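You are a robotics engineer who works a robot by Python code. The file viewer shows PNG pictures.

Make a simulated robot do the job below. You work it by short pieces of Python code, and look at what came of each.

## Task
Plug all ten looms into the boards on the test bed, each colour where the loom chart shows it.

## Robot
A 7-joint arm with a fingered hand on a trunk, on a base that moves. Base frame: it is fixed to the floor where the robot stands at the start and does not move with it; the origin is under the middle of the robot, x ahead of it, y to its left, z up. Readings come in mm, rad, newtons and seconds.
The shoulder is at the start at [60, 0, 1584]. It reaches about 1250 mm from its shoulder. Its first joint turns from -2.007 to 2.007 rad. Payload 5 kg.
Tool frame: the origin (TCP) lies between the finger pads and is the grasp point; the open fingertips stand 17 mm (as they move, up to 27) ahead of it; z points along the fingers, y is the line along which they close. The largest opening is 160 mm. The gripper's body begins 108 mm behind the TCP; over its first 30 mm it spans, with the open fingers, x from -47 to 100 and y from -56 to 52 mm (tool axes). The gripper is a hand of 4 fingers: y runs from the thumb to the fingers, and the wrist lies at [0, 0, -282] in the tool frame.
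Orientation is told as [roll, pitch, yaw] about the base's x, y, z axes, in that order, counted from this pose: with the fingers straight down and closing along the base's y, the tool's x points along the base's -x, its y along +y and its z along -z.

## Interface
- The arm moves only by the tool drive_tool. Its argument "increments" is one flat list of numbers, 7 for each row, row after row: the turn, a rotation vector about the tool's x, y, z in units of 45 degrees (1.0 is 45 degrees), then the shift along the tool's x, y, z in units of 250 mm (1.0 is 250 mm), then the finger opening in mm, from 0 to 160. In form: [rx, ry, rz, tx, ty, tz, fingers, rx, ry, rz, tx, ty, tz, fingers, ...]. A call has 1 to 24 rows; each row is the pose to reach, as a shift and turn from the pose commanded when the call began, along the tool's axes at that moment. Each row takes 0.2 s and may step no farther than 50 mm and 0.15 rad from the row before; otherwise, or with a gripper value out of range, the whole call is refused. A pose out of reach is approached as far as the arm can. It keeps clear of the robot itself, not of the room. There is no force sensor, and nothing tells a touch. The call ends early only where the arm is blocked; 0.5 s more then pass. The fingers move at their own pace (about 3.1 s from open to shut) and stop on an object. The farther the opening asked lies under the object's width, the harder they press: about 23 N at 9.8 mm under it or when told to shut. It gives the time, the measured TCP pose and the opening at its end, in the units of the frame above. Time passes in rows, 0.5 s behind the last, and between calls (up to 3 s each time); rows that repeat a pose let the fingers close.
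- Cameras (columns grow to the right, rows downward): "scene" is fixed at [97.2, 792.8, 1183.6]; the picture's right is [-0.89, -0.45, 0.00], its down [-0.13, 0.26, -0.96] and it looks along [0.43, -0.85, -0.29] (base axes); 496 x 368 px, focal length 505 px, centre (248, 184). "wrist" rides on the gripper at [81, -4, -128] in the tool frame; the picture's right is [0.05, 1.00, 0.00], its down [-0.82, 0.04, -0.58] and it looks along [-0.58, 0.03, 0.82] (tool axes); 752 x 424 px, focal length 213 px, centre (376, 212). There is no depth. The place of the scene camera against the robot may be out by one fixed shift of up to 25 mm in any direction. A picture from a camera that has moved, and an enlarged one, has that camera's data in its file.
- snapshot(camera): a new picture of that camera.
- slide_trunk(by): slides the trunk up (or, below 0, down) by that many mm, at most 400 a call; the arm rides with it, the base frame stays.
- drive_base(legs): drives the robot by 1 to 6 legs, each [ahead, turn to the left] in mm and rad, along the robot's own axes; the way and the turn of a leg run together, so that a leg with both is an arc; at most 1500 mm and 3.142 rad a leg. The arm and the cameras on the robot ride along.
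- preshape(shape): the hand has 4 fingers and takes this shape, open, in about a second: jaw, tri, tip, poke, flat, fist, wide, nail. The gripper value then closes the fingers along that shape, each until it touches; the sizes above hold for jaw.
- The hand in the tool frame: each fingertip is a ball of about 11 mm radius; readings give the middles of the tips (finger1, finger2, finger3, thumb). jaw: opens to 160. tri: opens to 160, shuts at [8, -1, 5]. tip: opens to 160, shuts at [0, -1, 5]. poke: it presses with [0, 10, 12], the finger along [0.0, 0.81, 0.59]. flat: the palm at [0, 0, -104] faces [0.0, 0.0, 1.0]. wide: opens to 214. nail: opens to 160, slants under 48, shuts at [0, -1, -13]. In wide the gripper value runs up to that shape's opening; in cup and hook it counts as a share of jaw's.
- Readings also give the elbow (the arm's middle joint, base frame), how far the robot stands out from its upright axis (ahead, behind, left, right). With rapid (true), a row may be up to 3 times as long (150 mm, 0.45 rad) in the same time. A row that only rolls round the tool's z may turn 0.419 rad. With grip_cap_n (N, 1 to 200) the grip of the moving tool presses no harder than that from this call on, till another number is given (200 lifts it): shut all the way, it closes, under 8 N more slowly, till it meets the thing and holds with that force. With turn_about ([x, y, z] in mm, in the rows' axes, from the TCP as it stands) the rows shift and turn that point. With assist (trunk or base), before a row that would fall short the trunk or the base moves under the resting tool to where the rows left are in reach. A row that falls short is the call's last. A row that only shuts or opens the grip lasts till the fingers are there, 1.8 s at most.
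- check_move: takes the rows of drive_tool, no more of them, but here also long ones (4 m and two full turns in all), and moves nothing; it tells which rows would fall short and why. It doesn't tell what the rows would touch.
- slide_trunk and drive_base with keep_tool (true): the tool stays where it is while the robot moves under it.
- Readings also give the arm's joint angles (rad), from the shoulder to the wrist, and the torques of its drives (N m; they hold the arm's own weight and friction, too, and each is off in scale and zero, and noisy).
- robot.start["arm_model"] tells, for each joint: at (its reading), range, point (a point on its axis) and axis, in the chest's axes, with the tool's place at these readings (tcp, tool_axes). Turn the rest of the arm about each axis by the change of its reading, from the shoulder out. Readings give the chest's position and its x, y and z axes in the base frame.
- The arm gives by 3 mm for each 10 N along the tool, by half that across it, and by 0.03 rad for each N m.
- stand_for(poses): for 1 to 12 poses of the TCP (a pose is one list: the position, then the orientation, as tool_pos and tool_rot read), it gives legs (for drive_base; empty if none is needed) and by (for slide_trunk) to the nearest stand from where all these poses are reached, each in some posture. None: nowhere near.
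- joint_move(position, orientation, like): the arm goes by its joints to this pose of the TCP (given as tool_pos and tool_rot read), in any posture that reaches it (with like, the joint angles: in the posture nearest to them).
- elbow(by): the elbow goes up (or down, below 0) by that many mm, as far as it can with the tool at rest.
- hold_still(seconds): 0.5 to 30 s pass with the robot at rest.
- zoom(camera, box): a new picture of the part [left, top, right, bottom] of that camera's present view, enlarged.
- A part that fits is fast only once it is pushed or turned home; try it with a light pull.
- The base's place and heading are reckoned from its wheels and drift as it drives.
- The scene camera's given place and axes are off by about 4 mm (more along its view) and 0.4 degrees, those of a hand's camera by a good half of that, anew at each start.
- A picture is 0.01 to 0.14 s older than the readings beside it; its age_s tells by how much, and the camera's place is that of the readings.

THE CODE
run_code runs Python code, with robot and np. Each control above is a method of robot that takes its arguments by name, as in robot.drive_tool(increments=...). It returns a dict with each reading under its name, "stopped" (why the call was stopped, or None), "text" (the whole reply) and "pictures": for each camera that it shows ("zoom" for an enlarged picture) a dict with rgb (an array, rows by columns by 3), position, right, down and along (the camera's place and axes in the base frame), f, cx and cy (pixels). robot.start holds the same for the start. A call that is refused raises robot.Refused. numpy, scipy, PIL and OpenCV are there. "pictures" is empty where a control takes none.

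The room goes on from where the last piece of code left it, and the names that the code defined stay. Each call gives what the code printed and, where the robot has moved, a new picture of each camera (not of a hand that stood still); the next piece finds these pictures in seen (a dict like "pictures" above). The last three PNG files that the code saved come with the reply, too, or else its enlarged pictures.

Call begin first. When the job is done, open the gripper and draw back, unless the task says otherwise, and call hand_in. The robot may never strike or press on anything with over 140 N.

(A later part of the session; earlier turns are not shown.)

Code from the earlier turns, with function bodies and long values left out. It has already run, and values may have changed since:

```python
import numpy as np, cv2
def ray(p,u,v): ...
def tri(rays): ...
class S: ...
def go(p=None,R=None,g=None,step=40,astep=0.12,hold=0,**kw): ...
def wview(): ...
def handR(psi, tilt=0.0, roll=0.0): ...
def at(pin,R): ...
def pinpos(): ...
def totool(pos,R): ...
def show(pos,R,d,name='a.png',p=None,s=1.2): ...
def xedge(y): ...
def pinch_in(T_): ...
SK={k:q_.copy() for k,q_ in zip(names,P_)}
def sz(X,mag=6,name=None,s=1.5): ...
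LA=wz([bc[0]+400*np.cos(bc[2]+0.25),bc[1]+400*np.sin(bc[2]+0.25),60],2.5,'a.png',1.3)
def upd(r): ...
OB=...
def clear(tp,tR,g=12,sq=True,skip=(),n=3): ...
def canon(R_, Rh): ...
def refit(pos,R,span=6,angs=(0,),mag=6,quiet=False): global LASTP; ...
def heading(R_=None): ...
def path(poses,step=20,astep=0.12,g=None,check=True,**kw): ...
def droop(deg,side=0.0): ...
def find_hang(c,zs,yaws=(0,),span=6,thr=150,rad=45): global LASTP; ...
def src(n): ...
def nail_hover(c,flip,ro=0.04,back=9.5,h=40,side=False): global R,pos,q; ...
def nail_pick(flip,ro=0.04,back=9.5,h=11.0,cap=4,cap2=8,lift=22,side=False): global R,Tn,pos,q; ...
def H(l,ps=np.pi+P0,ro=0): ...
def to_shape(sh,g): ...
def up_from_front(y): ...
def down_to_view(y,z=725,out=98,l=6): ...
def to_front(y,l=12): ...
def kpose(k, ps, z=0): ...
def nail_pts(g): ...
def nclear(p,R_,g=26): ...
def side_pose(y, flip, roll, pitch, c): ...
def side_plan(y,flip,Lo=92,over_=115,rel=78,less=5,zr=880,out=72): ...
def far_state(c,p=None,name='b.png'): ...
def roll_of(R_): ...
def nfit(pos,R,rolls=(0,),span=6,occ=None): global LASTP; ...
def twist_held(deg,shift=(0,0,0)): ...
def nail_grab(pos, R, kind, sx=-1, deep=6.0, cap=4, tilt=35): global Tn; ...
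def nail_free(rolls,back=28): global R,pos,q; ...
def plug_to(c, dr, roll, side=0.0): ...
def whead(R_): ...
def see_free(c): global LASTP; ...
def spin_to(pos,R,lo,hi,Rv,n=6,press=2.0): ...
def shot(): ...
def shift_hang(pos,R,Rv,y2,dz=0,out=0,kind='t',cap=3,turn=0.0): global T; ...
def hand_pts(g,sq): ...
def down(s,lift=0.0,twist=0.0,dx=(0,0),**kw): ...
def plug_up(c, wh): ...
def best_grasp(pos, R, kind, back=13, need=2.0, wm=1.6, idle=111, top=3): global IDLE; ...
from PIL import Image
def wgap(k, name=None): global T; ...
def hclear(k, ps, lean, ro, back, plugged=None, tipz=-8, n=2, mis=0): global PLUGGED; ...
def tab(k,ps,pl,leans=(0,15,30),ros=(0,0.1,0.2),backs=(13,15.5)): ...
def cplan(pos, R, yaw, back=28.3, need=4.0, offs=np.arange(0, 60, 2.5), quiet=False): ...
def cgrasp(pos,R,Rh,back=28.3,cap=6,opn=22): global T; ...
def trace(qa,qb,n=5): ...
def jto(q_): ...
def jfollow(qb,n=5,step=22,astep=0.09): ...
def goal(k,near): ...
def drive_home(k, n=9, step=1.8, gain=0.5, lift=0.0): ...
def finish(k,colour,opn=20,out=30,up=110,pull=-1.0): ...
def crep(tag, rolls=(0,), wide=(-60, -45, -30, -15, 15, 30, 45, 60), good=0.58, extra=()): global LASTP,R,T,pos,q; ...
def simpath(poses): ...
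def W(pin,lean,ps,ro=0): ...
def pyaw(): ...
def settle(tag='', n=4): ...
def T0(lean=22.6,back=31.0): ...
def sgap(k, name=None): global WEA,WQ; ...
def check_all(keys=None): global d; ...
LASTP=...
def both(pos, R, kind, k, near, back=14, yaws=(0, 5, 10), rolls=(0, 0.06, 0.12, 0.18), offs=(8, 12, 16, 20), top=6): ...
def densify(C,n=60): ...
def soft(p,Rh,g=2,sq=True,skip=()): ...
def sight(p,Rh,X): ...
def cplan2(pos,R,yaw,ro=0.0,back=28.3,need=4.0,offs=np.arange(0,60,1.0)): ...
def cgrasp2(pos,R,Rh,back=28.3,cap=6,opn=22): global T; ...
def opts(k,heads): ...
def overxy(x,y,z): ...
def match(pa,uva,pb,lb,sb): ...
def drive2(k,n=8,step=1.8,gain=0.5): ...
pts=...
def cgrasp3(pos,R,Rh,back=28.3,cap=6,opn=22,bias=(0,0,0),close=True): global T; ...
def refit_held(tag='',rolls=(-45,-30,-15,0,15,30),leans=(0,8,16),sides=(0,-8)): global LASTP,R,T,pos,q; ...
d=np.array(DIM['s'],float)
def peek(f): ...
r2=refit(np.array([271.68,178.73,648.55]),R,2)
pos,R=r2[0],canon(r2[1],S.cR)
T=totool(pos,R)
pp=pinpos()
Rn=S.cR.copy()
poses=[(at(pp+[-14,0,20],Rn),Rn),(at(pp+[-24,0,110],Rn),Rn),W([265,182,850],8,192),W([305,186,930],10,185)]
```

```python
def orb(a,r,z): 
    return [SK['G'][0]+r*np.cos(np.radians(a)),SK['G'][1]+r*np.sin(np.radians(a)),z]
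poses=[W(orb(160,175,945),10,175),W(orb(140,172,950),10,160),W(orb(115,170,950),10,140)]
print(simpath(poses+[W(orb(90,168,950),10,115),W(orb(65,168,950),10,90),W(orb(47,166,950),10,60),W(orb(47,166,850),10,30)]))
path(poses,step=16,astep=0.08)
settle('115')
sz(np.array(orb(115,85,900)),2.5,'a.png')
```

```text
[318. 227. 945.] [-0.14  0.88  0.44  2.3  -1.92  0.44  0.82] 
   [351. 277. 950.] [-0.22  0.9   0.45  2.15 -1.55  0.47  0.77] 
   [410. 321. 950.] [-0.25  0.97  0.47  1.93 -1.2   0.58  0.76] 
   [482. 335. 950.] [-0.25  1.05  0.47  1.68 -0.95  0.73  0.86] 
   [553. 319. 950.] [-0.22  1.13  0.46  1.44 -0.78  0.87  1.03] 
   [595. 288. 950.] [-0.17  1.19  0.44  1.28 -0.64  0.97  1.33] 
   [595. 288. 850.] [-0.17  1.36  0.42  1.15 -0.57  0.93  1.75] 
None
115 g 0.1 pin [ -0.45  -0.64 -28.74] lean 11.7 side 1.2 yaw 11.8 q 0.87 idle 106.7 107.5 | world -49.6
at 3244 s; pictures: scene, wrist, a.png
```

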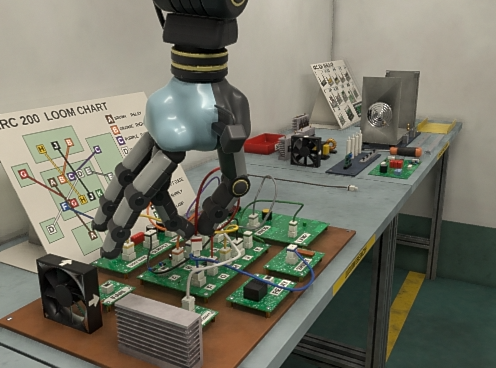

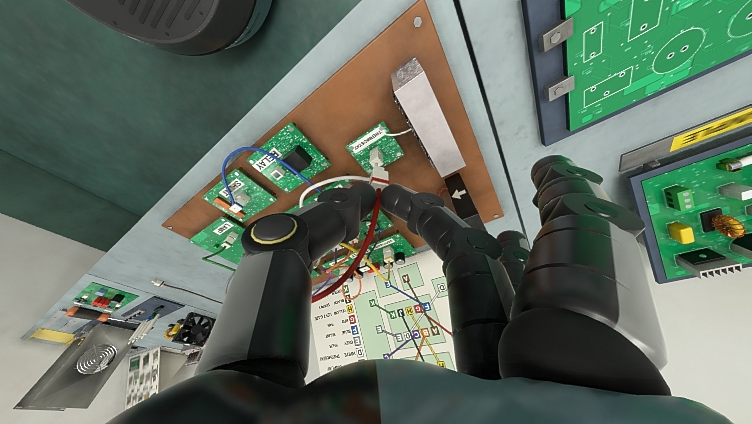

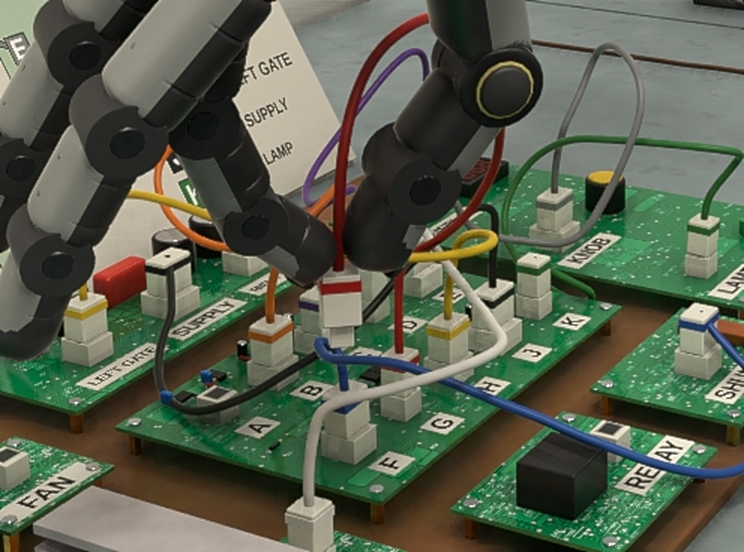

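```python
poses=[W(orb(90,168,950),10,118),W(orb(65,168,950),10,98),W(orb(47,166,950),10,80)]
path(poses,step=16,astep=0.08)
settle('47')
sz(np.array(orb(47,85,900)),2.5,'a.png')
```

```text
47 g 0.1 pin [ -0.25  -0.53 -28.91] lean 12.2 side 1.1 yaw 13.1 q 0.96 idle 106.7 106.8 | world 69.0
at 3249 s; pictures: scene, wrist, a.png
```

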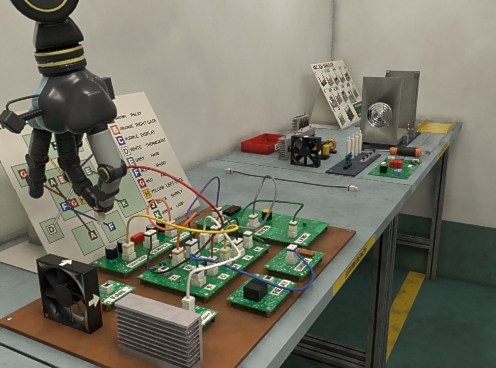

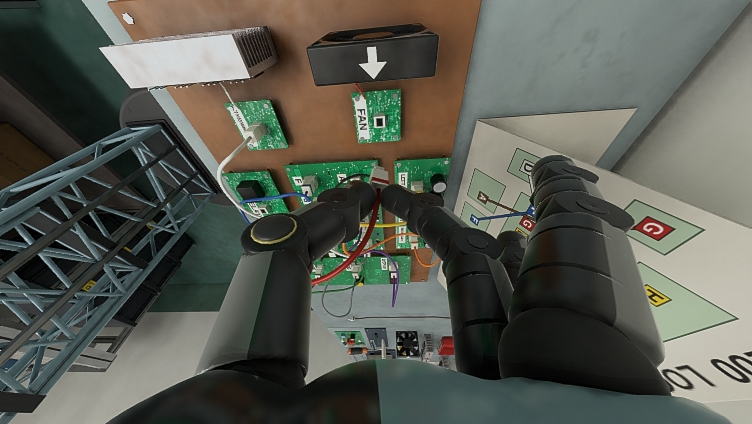

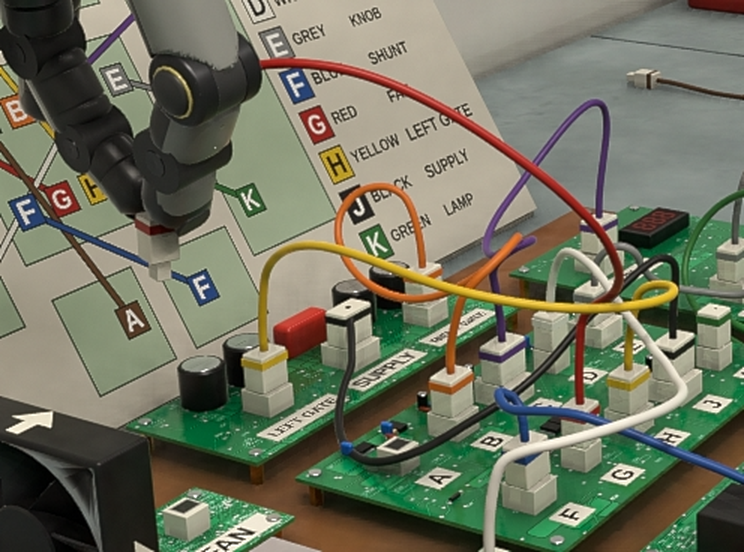

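```python
y=305; xe=xedge(y)
poses=[W(orb(65,168,950),10,98),W(orb(90,168,950),10,118),W(orb(115,172,950),10,145),W(orb(135,195,935),10,168),W([xe-30,y,880],8,180),W([xe-42,y,820],6,184)]
print(simpath(poses))
path(poses,step=16,astep=0.08)
settle('edge')
sz(np.array(orb(135,120,860)),2.0,'a.png')
```

```text
[553. 319. 950.] [-0.21  1.12  0.47  1.47 -0.82  0.85  0.92] 
   [482. 335. 950.] [-0.24  1.04  0.48  1.69 -0.97  0.73  0.83] 
   [410. 323. 950.] [-0.24  0.96  0.48  1.94 -1.23  0.58  0.7 ] 
   [344. 305. 935.] [-0.24  0.94  0.47  2.13 -1.6   0.48  0.71] 
   [286. 305. 880.] [-0.27  1.05  0.47  2.19 -1.92  0.49  0.84] 
   [274. 305. 820.] [-0.26  1.18  0.45  2.13 -2.03  0.5   0.83] 
None
edge g 0.1 pin [ -0.01  -0.68 -29.26] lean 11.8 side 0.8 yaw 12.8 q 0.97 idle 106.9 106.8 | world -6.6
at 3258 s; pictures: scene, wrist, a.png
```

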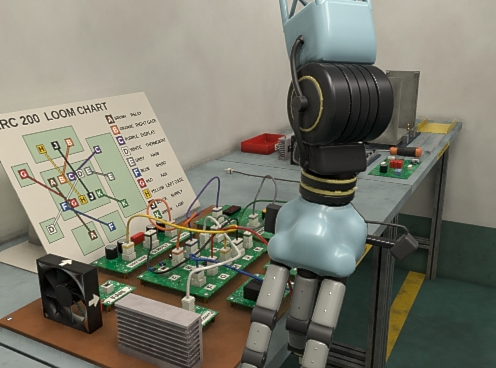

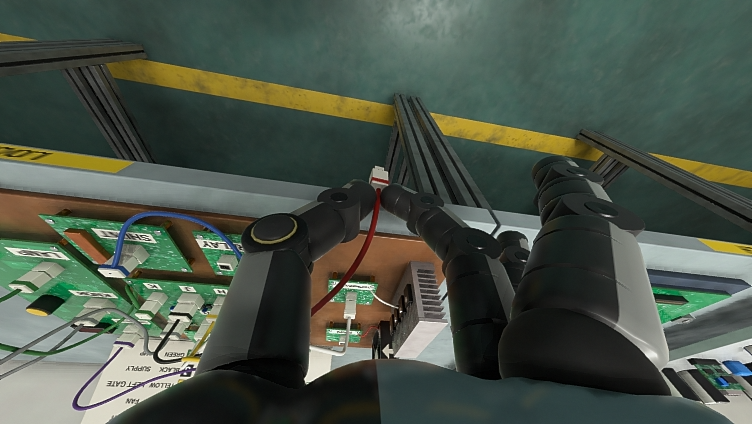

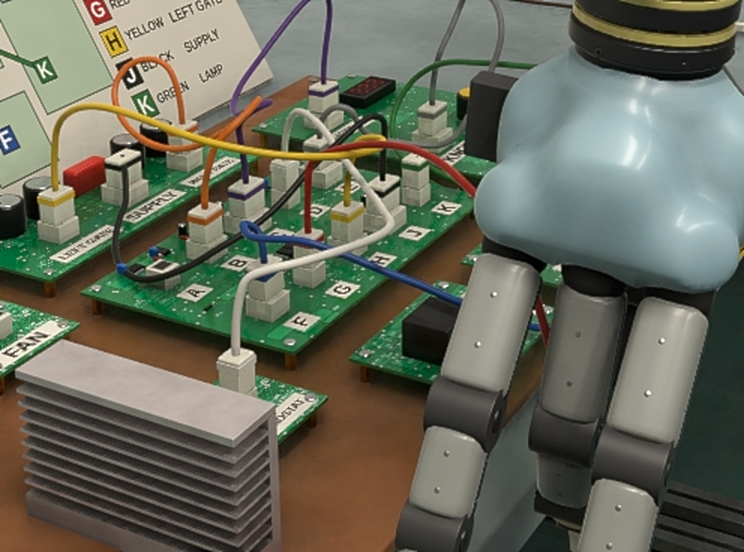

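```python
go(g=0,hold=3,grip_cap_n=1.5,quiet=True)
settle('soft')
path([W([xe-42,y,822],6,215),W([xe-42,y,824],6,245)],step=16,astep=0.08)
settle('245')
show(pos,R,d,'a.png',p=LASTP)
```

```text
soft g 0.1 pin [  0.04  -0.95 -29.35] lean 12.0 side 0.5 yaw 13.0 q 0.96 idle 117.0 118.0 | world -6.8
245 g 0.1 pin [  0.26  -1.05 -29.62] lean 12.3 side 0.6 yaw 14.0 q 0.88 idle 117.0 118.0 | world 53.2
at 3266 s; pictures: scene, wrist, a.png
```

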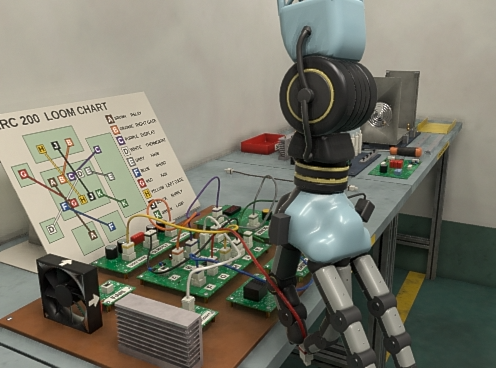

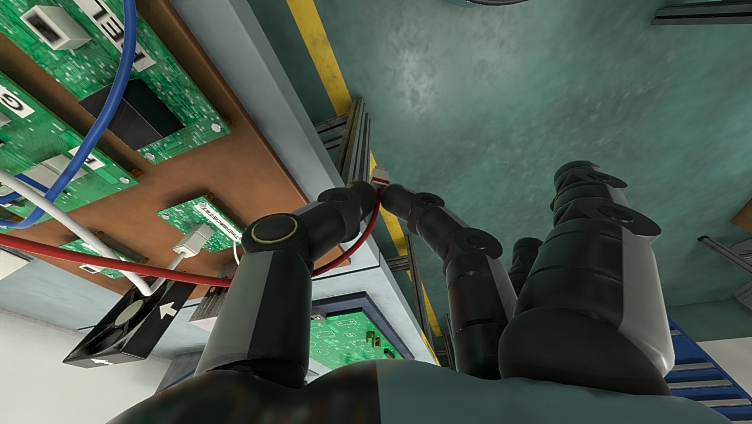

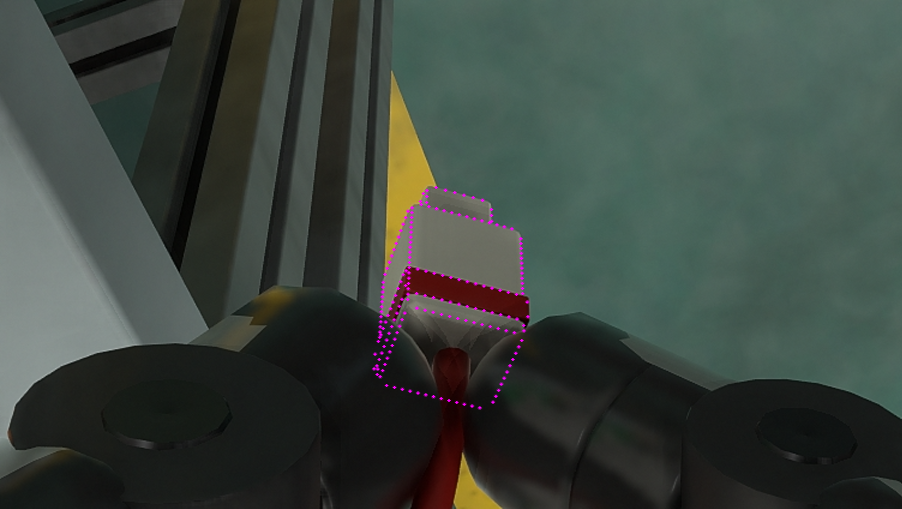

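```python
go(g=0,hold=2,grip_cap_n=5,quiet=True)
poses=[W([xe-42,y,822],6,215),W([xe-42,y,820],6,184),W([xe-44,y+5,780],4,186),W([xe-44,y+5,750],4,186)]
for p_,R_ in poses[2:]: print(clear(p_,R_,g=2))
path(poses,step=12,astep=0.08)
settle('low')
sz(np.array(orb(135,120,830)),2.0,'a.png')
```

```text
[(16.7, 'idle-30', 'bench'), (43.5, 'idle-30', 'bed'), (51.1, 'idle-30', 'beam')]
[(16.5, 'idle-30', 'bench'), (42.3, 'idle-30', 'beam'), (43.3, 'idle-30', 'bed')]
low g 0.1 pin [  0.09  -1.09 -29.33] lean 12.0 side 0.1 yaw 13.3 q 0.95 idle 109.0 109.9 | world -5.0
at 3273 s; pictures: scene, wrist, a.png
```

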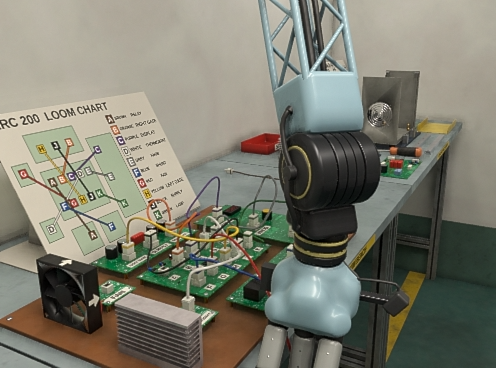

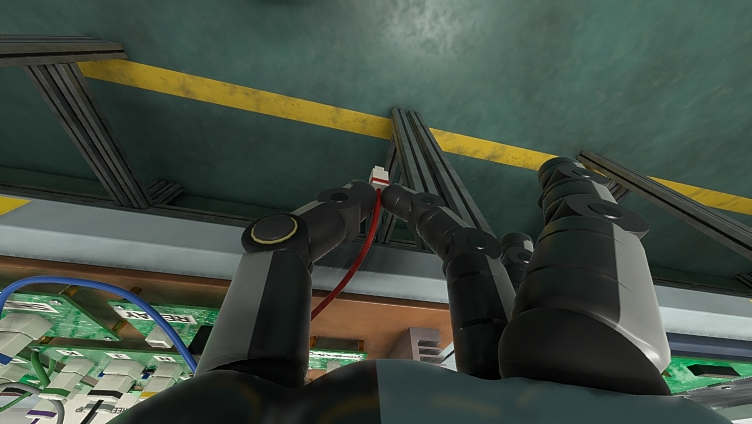

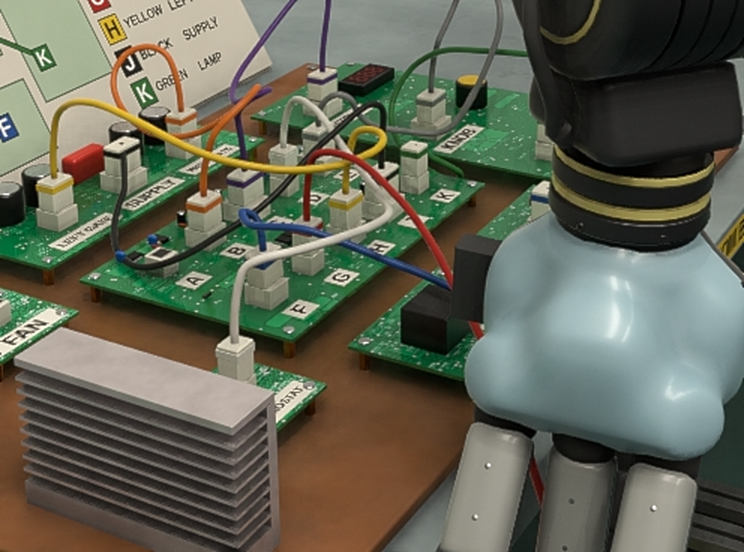

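```python
path([W([xe-40,y+5,736],4,186)],step=8)
go(g=24,hold=6,quiet=True)
path([W([xe-75,y-5,745],5,184),W([xe-100,y-15,750],6,180)],step=12)
upd(robot.hold_still(seconds=1.5))
sz(np.array(orb(135,150,810)),2.0,'a.png')
```

```text
at 3280 s; pictures: scene, wrist, a.png
```

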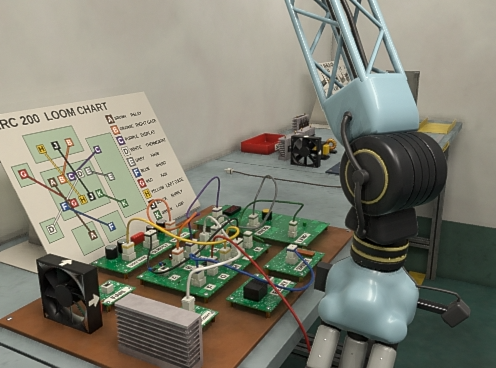

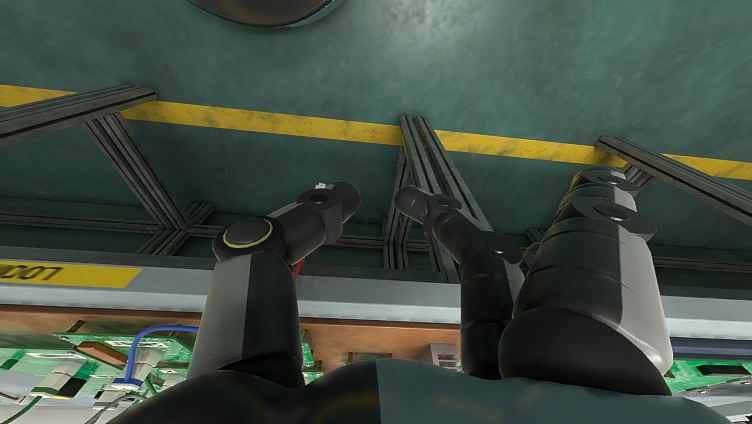

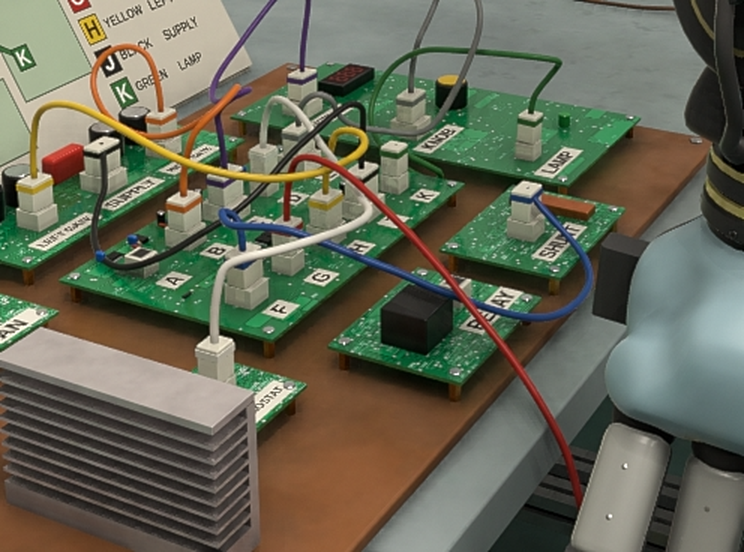

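```python
y=250; xe=xedge(y)
path([W([xe-100,y,735],6,178)],step=14)
p=wview()
im=Image.fromarray(p['rgb']); im.save('a.png')
```

```text
at 3281 s; pictures: scene, wrist, a.png
```

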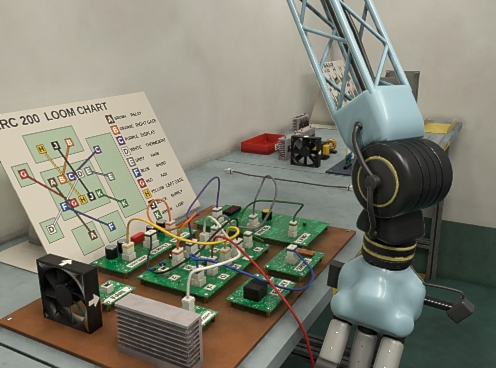

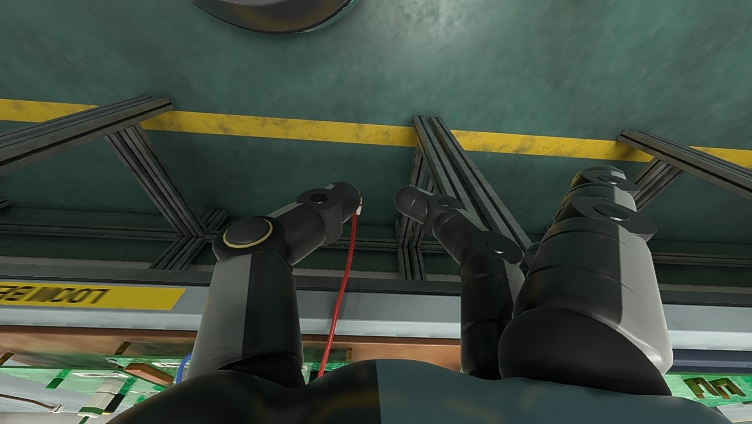

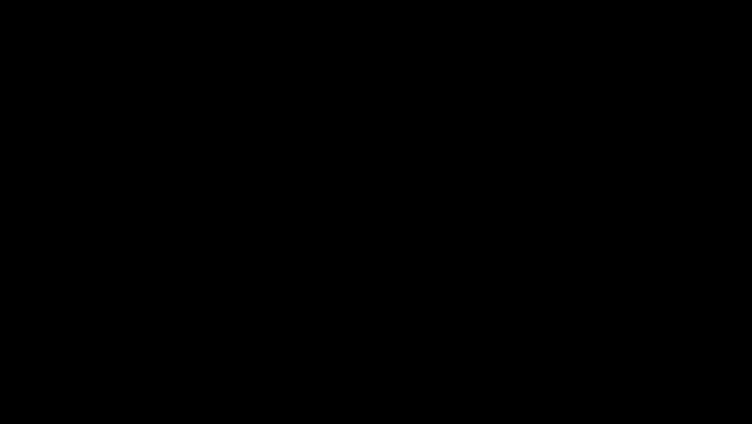

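```python
y=226; xe=xedge(y)
path([W([xe-100,y,735],6,178)],step=14)
p=wview(); o,v=ray(p,381,205); c=o+v*(272-o[0])/v[0]; print(c)
pos,R,q=find_hang(c,[droop(65),droop(80),droop(78,0.15)],yaws=np.arange(0,180,15),rad=55)
show(pos,R,d,'a.png',p=LASTP)
```

```text
[272.   232.02 668.16]
hang [276.96 226.15 654.88] nose [-0.06 -0.03 -1.  ] droop 87 width [ 0.19  0.98 -0.05] q 0.83 from edge 36
at 3282 s; pictures: scene, wrist, a.png
```

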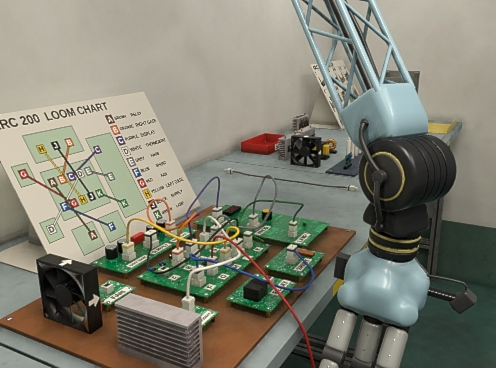

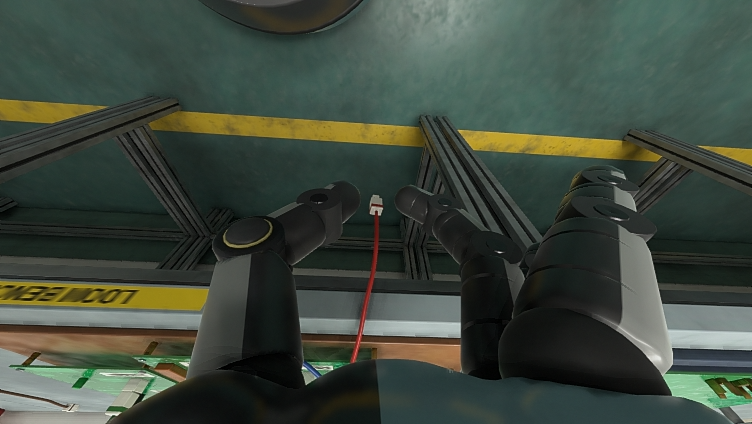

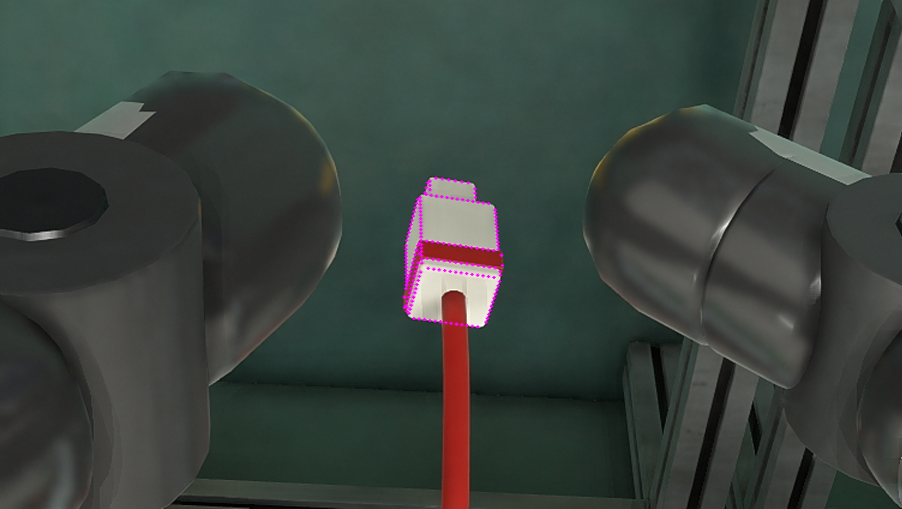

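```python
pw=seen['wrist']; ps=seen['scene']
print(src('curve3')); print(src('clear')); print(src('hand_pts')); print(src('leanR')); print(src('gosafe')); print(src('H'))
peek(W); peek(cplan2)
rgb=pw['rgb'].astype(int); red=(rgb[...,0]-rgb[...,1]>45)&(rgb[...,0]>1.9*rgb[...,1])
la=[]
for v in range(218,362,12):
    us=np.where(red[v,340:395])[0]
    if len(us): la.append((340+us.mean(),v))
print(la)
rgb=ps['rgb'].astype(int); red=(rgb[...,0]-rgb[...,1]>45)&(rgb[...,0]>1.9*rgb[...,1])
lb=[]
for v in range(296,368,7):
    us=np.where(red[v,275:325])[0]
    if len(us): lb.append((275+us.mean(),v))
print(lb)
```

```text
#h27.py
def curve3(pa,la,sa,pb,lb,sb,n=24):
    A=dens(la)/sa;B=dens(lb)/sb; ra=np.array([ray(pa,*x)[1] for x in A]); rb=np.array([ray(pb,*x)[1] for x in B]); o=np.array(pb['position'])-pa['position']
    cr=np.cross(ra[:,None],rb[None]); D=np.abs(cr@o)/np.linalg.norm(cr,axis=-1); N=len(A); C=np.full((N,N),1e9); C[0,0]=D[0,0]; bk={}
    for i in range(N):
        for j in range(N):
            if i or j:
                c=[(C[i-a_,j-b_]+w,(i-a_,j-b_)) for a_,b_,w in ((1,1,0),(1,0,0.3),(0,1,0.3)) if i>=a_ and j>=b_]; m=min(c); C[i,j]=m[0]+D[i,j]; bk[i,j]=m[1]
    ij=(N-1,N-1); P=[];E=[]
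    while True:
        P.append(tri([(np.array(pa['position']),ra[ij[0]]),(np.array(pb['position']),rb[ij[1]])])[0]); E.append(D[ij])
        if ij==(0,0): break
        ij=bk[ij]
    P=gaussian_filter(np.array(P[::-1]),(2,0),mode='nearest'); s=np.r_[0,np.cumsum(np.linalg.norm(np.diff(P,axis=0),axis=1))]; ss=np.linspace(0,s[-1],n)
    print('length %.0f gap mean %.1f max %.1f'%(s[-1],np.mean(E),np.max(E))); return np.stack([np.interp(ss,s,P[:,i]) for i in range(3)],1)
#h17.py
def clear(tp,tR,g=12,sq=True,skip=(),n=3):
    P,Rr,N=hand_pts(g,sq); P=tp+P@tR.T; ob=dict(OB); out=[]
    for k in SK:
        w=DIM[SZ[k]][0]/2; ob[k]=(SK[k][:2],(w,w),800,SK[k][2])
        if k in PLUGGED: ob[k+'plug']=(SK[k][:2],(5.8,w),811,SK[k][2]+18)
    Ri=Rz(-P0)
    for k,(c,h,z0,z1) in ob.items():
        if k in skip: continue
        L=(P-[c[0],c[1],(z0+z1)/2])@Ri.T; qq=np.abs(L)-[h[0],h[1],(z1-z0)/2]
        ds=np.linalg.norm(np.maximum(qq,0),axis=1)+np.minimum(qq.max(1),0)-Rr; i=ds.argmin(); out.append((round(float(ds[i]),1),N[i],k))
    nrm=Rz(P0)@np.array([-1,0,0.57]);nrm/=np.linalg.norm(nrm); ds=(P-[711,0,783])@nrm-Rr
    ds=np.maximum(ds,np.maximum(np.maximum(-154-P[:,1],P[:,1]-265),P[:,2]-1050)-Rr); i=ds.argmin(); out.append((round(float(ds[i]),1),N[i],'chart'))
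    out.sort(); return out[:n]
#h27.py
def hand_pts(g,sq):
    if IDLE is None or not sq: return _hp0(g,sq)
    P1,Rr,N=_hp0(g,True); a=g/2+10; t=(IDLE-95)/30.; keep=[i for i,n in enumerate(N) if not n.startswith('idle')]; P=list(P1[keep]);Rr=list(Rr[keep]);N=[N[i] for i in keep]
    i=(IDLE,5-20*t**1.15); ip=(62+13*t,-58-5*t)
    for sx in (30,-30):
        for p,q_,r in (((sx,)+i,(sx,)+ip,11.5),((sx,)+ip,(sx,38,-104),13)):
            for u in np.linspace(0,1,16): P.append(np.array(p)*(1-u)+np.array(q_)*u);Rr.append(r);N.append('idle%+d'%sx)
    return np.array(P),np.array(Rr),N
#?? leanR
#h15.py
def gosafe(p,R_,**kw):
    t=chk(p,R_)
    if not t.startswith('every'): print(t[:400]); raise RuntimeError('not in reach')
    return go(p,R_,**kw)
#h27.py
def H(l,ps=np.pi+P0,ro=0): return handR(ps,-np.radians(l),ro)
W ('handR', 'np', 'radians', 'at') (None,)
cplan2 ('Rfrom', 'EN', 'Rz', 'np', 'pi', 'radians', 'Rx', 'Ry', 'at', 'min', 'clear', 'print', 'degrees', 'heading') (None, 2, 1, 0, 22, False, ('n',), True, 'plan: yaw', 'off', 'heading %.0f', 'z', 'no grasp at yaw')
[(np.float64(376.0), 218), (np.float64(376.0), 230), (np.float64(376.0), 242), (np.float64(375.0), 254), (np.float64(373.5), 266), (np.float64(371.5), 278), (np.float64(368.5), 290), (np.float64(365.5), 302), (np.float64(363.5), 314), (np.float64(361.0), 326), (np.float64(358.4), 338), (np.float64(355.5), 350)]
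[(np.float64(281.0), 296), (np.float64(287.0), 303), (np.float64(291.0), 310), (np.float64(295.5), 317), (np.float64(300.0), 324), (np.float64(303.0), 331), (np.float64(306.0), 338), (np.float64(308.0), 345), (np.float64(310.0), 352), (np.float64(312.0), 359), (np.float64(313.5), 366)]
at 3282 s; pictures: none, as the robot has not moved
```

```python
LA=densify(np.array(la+[(354,362)]),200)
pts=[]
for uv in lb:
    ob,vb=ray(ps,*uv); best=None
    for a in LA:
        oa,va=ray(pw,*a); n_=np.cross(va,vb); dd=abs((ob-oa)@n_)/np.linalg.norm(n_)
        if best is None or dd<best[0]: best=(dd,tri([(oa,va),(ob,vb)])[0])
    print(round(best[0],1),best[1]); 
    if best[0]<1.5: pts.append(best[1])
```

```text
Traceback (most recent call last):
  File "code598", line 1, in <module>
    LA=densify(np.array(la+[(354,362)]),200)
  File "code480", line 2, in densify
    C=np.array(C,float); s=np.r_[0,np.cumsum(np.linalg.norm(np.diff(C,axis=0),axis=1))]; ss=np.linspace(0,s[-1],n); return np.stack([np.interp(ss,s,C[:,i]) for i in range(3)],1)
                                                                                                                                                    ~^^^^^
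IndexError: index 2 is out of bounds for axis 1 with size 2
at 3282 s; pictures: none, as the robot has not moved
```

```python
LA=densify(np.array([(a,b,0) for a,b in la+[(354,362)]]),200)[:,:2]
pts=[]
for uv in lb:
    ob,vb=ray(ps,*uv); best=None
    for a in LA:
        oa,va=ray(pw,*a); n_=np.cross(va,vb); dd=abs((ob-oa)@n_)/np.linalg.norm(n_)
        if best is None or dd<best[0]: best=(dd,tri([(oa,va),(ob,vb)])[0])
    print(round(best[0],1),best[1]); 
    if best[0]<1.5: pts.append(best[1])
```

```text
18.4 [342.84 206.08 813.39]
9.1 [332.42 208.74 811.71]
0.1 [325.12 211.31 809.33]
0.2 [317.63 212.61 800.88]
0.0 [309.81 214.92 793.44]
0.0 [304.35 216.87 785.04]
0.2 [299.02 218.61 776.69]
0.2 [295.09 220.3  767.58]
0.1 [291.09 222.48 759.19]
0.0 [287.1  224.5  750.51]
0.2 [284.08 225.88 741.23]
at 3282 s; pictures: none, as the robot has not moved
```

```python
n_=R[:,2]
RC=densify(np.array([pos-19*n_,pos-45*n_+[0.3,0,0],[281.5,227,725],[284.1,225.9,741.2],[291.1,222.5,759.2],[299,218.6,776.7],[309.8,214.9,793.4],[325,211,809],[345,205,825]]),80)
pin=pos-29*n_
def cabclear(tp,tR,g):
    P,Rr,N=hand_pts(g,False); P=tp+P@tR.T
    D=np.linalg.norm(P[:,None]-RC[None],axis=-1)-Rr[:,None]-1.7; i=np.unravel_index(D.argmin(),D.shape); return round(D.min(),1),N[i[0]]
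for psi in (225,235,245,255,270):
    for lean in (0,6,12):
        for ro in (0,-8,-14,-20,-26):
            Rh=handR(np.radians(psi),-np.radians(lean),np.radians(ro)); tp=at(pin,Rh)
            c1=min(clear(tp,Rh,g=22,sq=False,n=1)[0],clear(tp,Rh,g=2,sq=True,n=1)[0]); c2=cabclear(tp,Rh,22)
            nl=Rh.T@n_
            if c1[0]>2.5:
                print(psi,lean,ro,c1,c2,'nose in tool lean %.0f side %.0f'%(np.degrees(np.arctan2(nl[0],nl[2])),np.degrees(np.arcsin(nl[1])))); break
```

```text
225 12 -26 (4.8, 'th', 'bench') (np.float64(3.4), 'th') nose in tool lean 16 side 27
at 3282 s; pictures: none, as the robot has not moved
```

```python
print({k:OB[k] for k in OB if k in('bench','beam','bed')})
for psi in (225,240,270):
    for lean in (0,12):
        for ro in (-30,-15,0,15,30):
            Rh=handR(np.radians(psi),-np.radians(lean),np.radians(ro)); tp=at(pin,Rh)
            c1=min(clear(tp,Rh,g=22,sq=False,n=1)[0],clear(tp,Rh,g=2,sq=True,n=1)[0]); c2=cabclear(tp,Rh,22)
            print(psi,lean,ro,Rh[:,2],c1,c2)
P,Rr,N=hand_pts(22,False)
for nm in sorted(set(N)):
    ii=[i for i,n in enumerate(N) if n==nm]; print(nm,P[ii[0]],P[ii[len(ii)//2]],P[ii[-1]],Rr[ii[0]],Rr[ii[-1]])
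```

```text
{'bench': ((604.4, 0), (300, 1500), 740, 780), 'bed': ((506, 126), (170, 280), 780, 788), 'beam': ((630, 0), (300, 1500), 690, 750)}
225 0 -30 [ 0.35 -0.35 -0.87] (1.2, 'th', 'bench') (np.float64(-10.8), 'th')
225 0 -15 [ 0.18 -0.18 -0.97] (-13.0, 'th', 'bench') (np.float64(-8.6), 'th')
225 0 0 [ 0.  0. -1.] (-22.9, 'th', 'bench') (np.float64(-10.8), 'palm')
225 0 15 [-0.18  0.18 -0.97] (-30.9, 'th', 'bench') (np.float64(-15.3), 'palm')
225 0 30 [-0.35  0.35 -0.87] (-35.7, 'th', 'bench') (np.float64(-20.5), 'palm')
225 12 -30 [ 0.49 -0.2  -0.85] (8.7, 'th', 'bench') (np.float64(1.7), 'th')
225 12 -15 [ 0.33 -0.03 -0.94] (-5.3, 'th', 'bench') (np.float64(7.3), 'th')
225 12 0 [ 0.15  0.15 -0.98] (-15.6, 'th', 'bench') (np.float64(2.1), 'palm')
225 12 15 [-0.03  0.33 -0.94] (-19.9, 'th', 'bench') (np.float64(-1.1), 'palm')
225 12 30 [-0.2   0.49 -0.85] (-29.2, 'th', 'bench') (np.float64(-2.5), 'idle-30')
240 0 -30 [ 0.43 -0.25 -0.87] (-2.3, 'th', 'bench') (np.float64(-15.2), 'th')
240 0 -15 [ 0.22 -0.13 -0.97] (-19.4, 'th', 'bench') (np.float64(-14.5), 'th')
240 0 0 [ 0.  0. -1.] (-28.8, 'th', 'bench') (np.float64(-11.5), 'th')
240 0 15 [-0.22  0.13 -0.97] (-35.9, 'th', 'bench') (np.float64(-14.5), 'palm')
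240 0 30 [-0.43  0.25 -0.87] (-35.7, 'th', 'bench') (np.float64(-17.3), 'wrist')
240 12 -30 [ 0.53 -0.06 -0.85] (2.6, 'th', 'bench') (np.float64(-2.1), 'th')
240 12 -15 [ 0.32  0.05 -0.94] (-14.3, 'th', 'bench') (np.float64(2.7), 'th')
240 12 0 [ 0.1   0.18 -0.98] (-23.7, 'th', 'bench') (np.float64(-3.8), 'palm')
240 12 15 [-0.12  0.31 -0.94] (-31.3, 'th', 'bench') (np.float64(-8.3), 'palm')
240 12 30 [-0.32  0.42 -0.85] (-33.6, 'th', 'bench') (np.float64(-11.1), 'palm')
270 0 -30 [ 0.5  -0.   -0.87] (-4.9, 'th', 'bench') (np.float64(-11.3), 'th')
270 0 -15 [ 0.26 -0.   -0.97] (-24.3, 'th', 'bench') (np.float64(-8.5), 'th')
270 0 0 [ 0.  0. -1.] (-33.5, 'th', 'bench') (np.float64(-7.3), 'palm')
270 0 15 [-0.26  0.   -0.97] (-35.9, 'th', 'bench') (np.float64(-20.4), 'palm')
270 0 30 [-0.5   0.   -0.87] (-38.3, 'th', 'beam') (np.float64(-15.2), 'palm')
270 12 -30 [ 0.49  0.21 -0.85] (-6.0, 'th', 'bench') (np.float64(-10.5), 'th')
270 12 -15 [ 0.25  0.21 -0.94] (-25.1, 'th', 'bench') (np.float64(-8.6), 'th')
270 12 0 [ 0.    0.21 -0.98] (-32.6, 'th', 'bench') (np.float64(-7.2), 'palm')
270 12 15 [-0.25  0.21 -0.94] (-34.6, 'th', 'bench') (np.float64(-14.5), 'palm')
270 12 30 [-0.49  0.21 -0.85] (-38.2, 'th', 'beam') (np.float64(-17.8), 'wrist')
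cam [  60.   -4. -140.] [  74.   -4. -134.] [  88.   -4. -128.] 20.0 20.0
f2 [ 0. 21.  6.] [  0.    52.64 -46.45] [   0.   35. -104.] 10.7 13.0
f2nail [-4.  21.  16.5] [ 1.33 21.   16.5 ] [ 4.  21.  16.5] 2.2 2.2
idle+30 [ 30. 125. -15.] [ 30.    77.78 -60.33] [  30.   38. -104.] 11.5 13.0
idle-30 [-30. 125. -15.] [-30.    77.78 -60.33] [ -30.   38. -104.] 11.5 13.0
palm [ -25.  -32. -128.] [   0.      0.   -145.78] [  25.   28. -160.] 24.0 24.0
th [  0.  -23.    4.2] [  0.   -56.82 -48.  ] [   0.  -37. -104.] 12.8 16.0
thnail [ -5.  -28.   16.2] [  1.67 -28.    16.2 ] [  5.  -28.   16.2] 2.2 2.2
wrist [   0.    0. -190.] [   0.    0. -260.] [   0.    0. -330.] 58.0 58.0
at 3282 s; pictures: none, as the robot has not moved
```

```python
for yaw in (20,25,30,35,40):
    for ro in (-0.16,-0.08,0):
        Rc=cplan2(pos,R,yaw,ro,back=33,need=3.0)
```

```text
plan: yaw 20 off 4.0 (4.2, 'idle-30', 'bench') heading 189 z [ 0.04 -0.18 -0.98]
plan: yaw 20 off 5.0 (4.5, 'idle-30', 'bench') heading 189 z [ 0.04 -0.1  -0.99]
plan: yaw 20 off 5.0 (3.1, 'idle-30', 'bench') heading 189 z [ 0.03 -0.02 -1.  ]
plan: yaw 25 off 3.0 (3.5, 'th', 'bench') heading 194 z [ 0.03 -0.18 -0.98]
plan: yaw 25 off 4.0 (3.3, 'th', 'bench') heading 194 z [ 0.03 -0.1  -0.99]
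plan: yaw 25 off 5.0 (3.3, 'th', 'bench') heading 194 z [ 0.03 -0.01 -1.  ]
plan: yaw 30 off 8.0 (3.9, 'th', 'bench') heading 199 z [ 0.13 -0.14 -0.98]
plan: yaw 30 off 9.0 (3.3, 'th', 'bench') heading 199 z [ 0.12 -0.06 -0.99]
plan: yaw 30 off 11.0 (3.7, 'th', 'bench') heading 199 z [ 0.12  0.03 -0.99]
plan: yaw 35 off 12.0 (3.2, 'th', 'bench') heading 204 z [ 0.2  -0.09 -0.98]
plan: yaw 35 off 15.0 (3.8, 'th', 'bench') heading 204 z [ 0.21 -0.   -0.98]
plan: yaw 35 off 17.0 (3.8, 'th', 'bench') heading 204 z [ 0.21  0.08 -0.97]
plan: yaw 40 off 18.0 (3.7, 'th', 'bench') heading 209 z [ 0.29 -0.02 -0.96]
plan: yaw 40 off 21.0 (3.8, 'th', 'bench') heading 209 z [ 0.3   0.07 -0.95]
plan: yaw 40 off 23.0 (3.4, 'th', 'bench') heading 209 z [ 0.29  0.16 -0.94]
at 3282 s; pictures: none, as the robot has not moved
```

```python
Rc=cplan2(pos,R,30,-0.08,back=33,need=3.5)
r=cgrasp3(pos,R,Rc,back=33,cap=6,close=True)
show(pos,R,d,'a.png',p=LASTP)
```

```text
plan: yaw 30 off 10.0 (4.2, 'th', 'bench') heading 199 z [ 0.13 -0.05 -0.99]
plug [276.57 225.15 654.4 ] nose [-0.06 -0.04 -1.  ] width [ 0.19  0.98 -0.05] q 0.90
around [  0.13   0.19 -32.61] 0.87
closed g 0.0 pin [ -0.32   3.04 -33.25] lean 3.0 side 9.0 yaw 25.7 q 0.43 idle 104.3 108.3
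at 3290 s; pictures: scene, wrist, a.png
```

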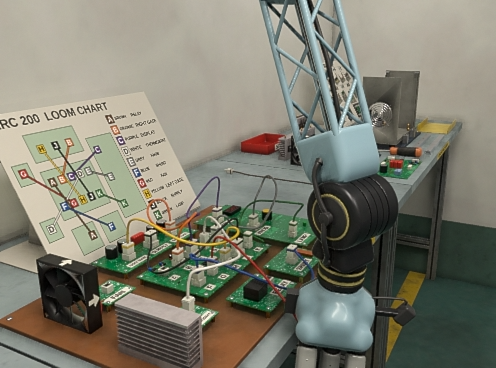

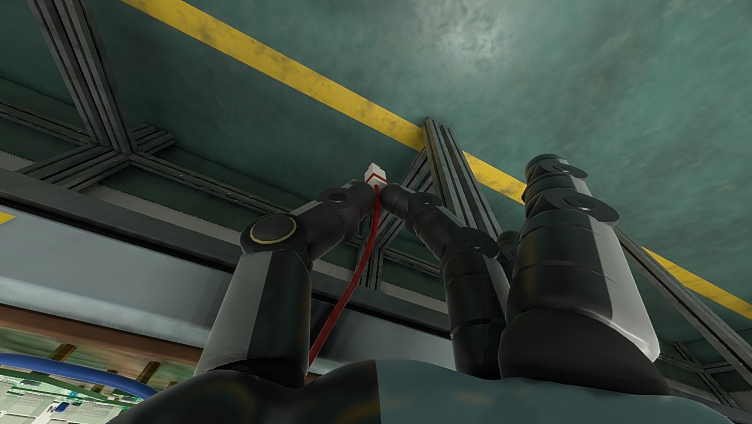

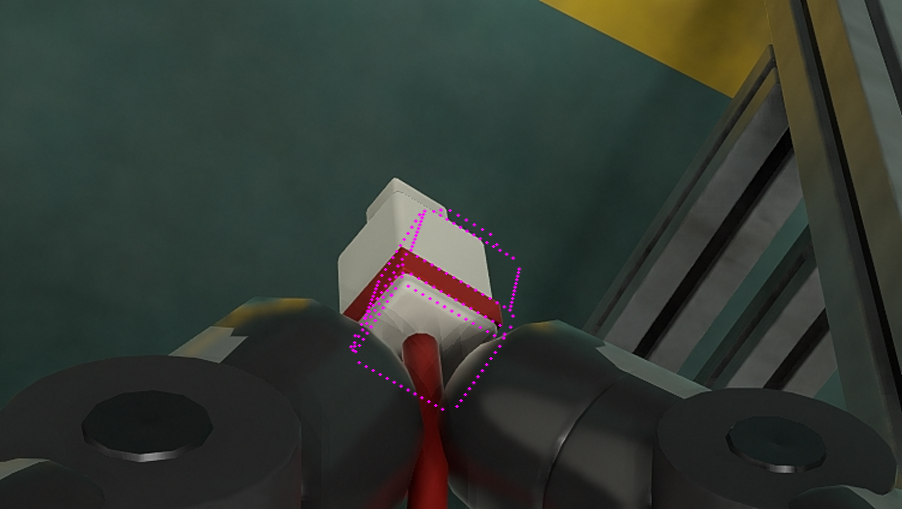

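```python
pp=pinpos(); Rn=S.cR.copy(); y=226; xe=xedge(y)
poses=[(at(pp+[-14,0,20],Rn),Rn),(at(pp+[-24,0,110],Rn),Rn),W([262,y,850],8,199)]
path(poses,step=16)
upd(robot.hold_still(seconds=1.0))
refit_held('up',rolls=(-30,-15,0,15,30),leans=(4,10,16),sides=(0,-5,5))
```

```text
up g 0.0 pin [ -0.52  -0.1  -32.9 ] lean 10.6 side -4.8 yaw 37.1 q 0.91 idle 93.3 94.5
at 3294 s; pictures: scene, wrist, a.png, b.png
```

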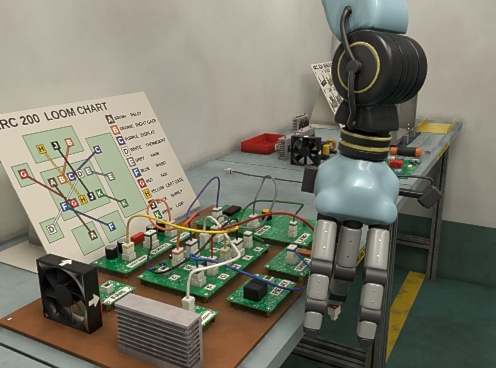

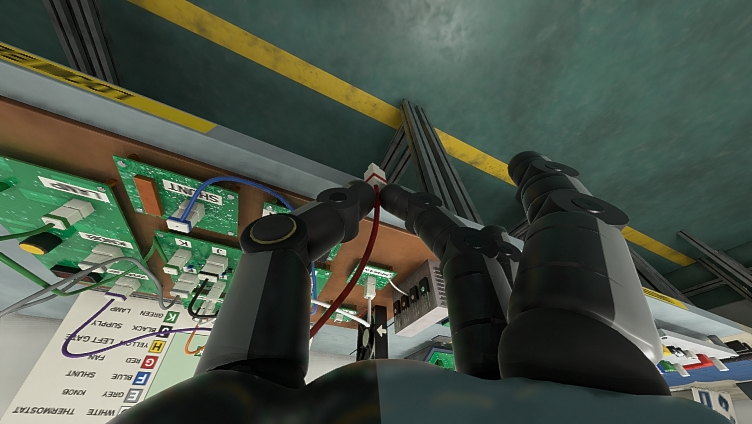

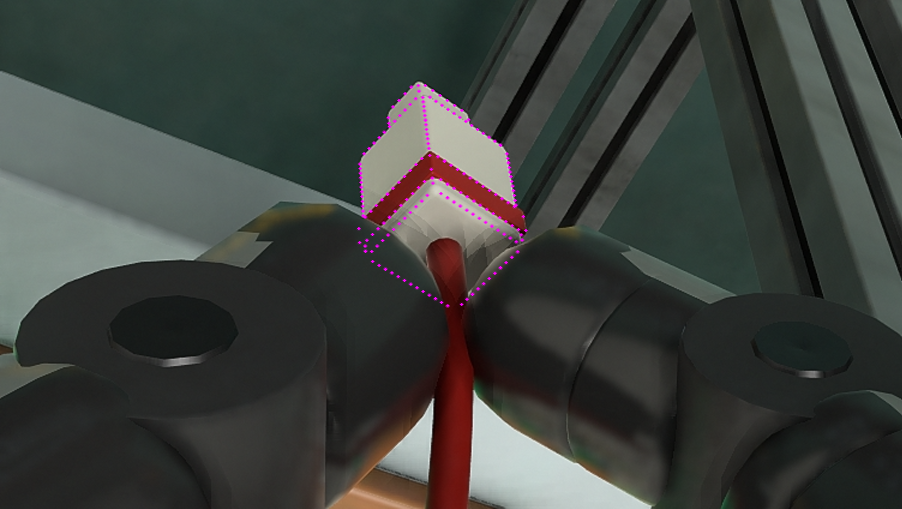

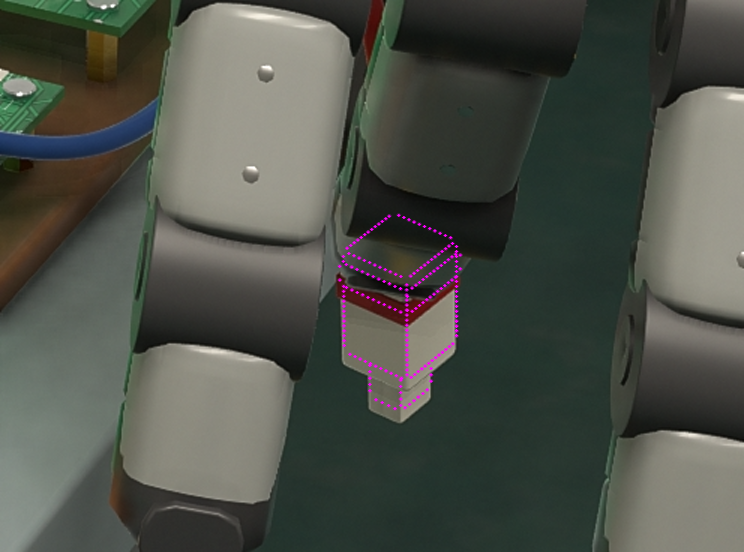

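```python
path([W([262,y,850],8,220)],step=16,astep=0.08)
settle('220')
path([W([262,y,850],8,240)],step=16,astep=0.08)
settle('240')
show(pos,R,d,'a.png',p=LASTP)
```

```text
220 g 0.0 pin [ -0.66   0.41 -32.28] lean 11.5 side -5.6 yaw 55.2 q 0.95 idle 93.3 94.5 | world -13.0
240 g 0.0 pin [ -0.48   1.94 -30.59] lean 12.4 side -5.7 yaw 72.9 q 0.95 idle 93.3 94.5 | world -10.7
at 3301 s; pictures: scene, wrist, a.png
```

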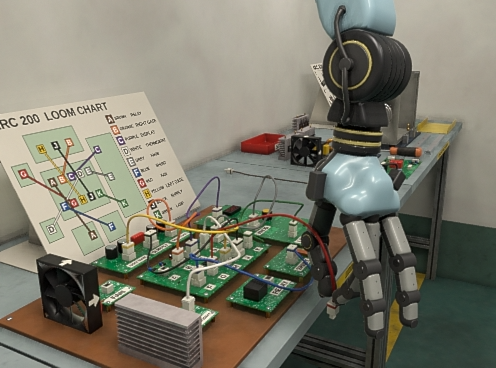

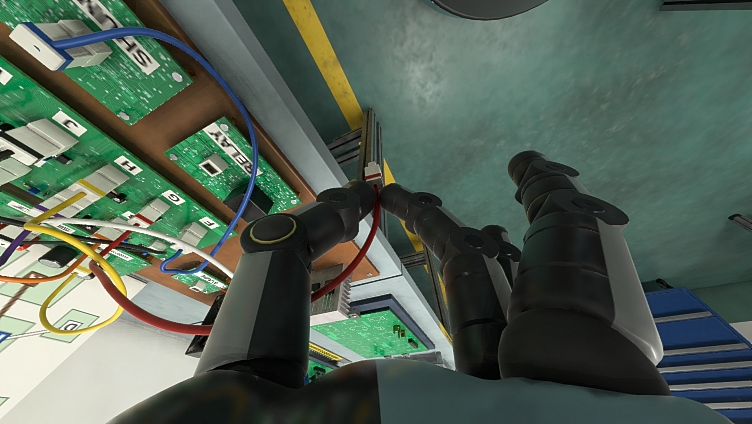

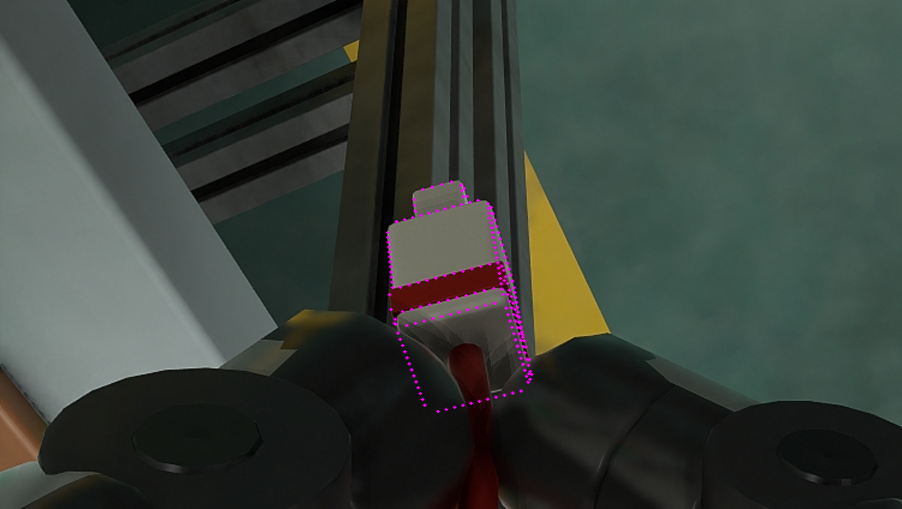

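```python
path([W([258,y,850],8,246)],step=8,astep=0.05)
settle('246')
upd(robot.hold_still(seconds=3))
settle('246')
show(pos,R,d,'a.png',p=LASTP)
sz(np.array([370,200,860.]),2.0,'b.png')
```

```text
246 g 0.0 pin [ -1.02   3.13 -29.17] lean 11.8 side -6.6 yaw 74.0 q 0.88 idle 93.3 94.5 | world -5.9
246 g 0.0 pin [ -0.96   3.29 -29.  ] lean 11.6 side -6.4 yaw 73.8 q 0.86 idle 93.3 94.5 | world -5.7
at 3308 s; pictures: scene, wrist, a.png, b.png
```

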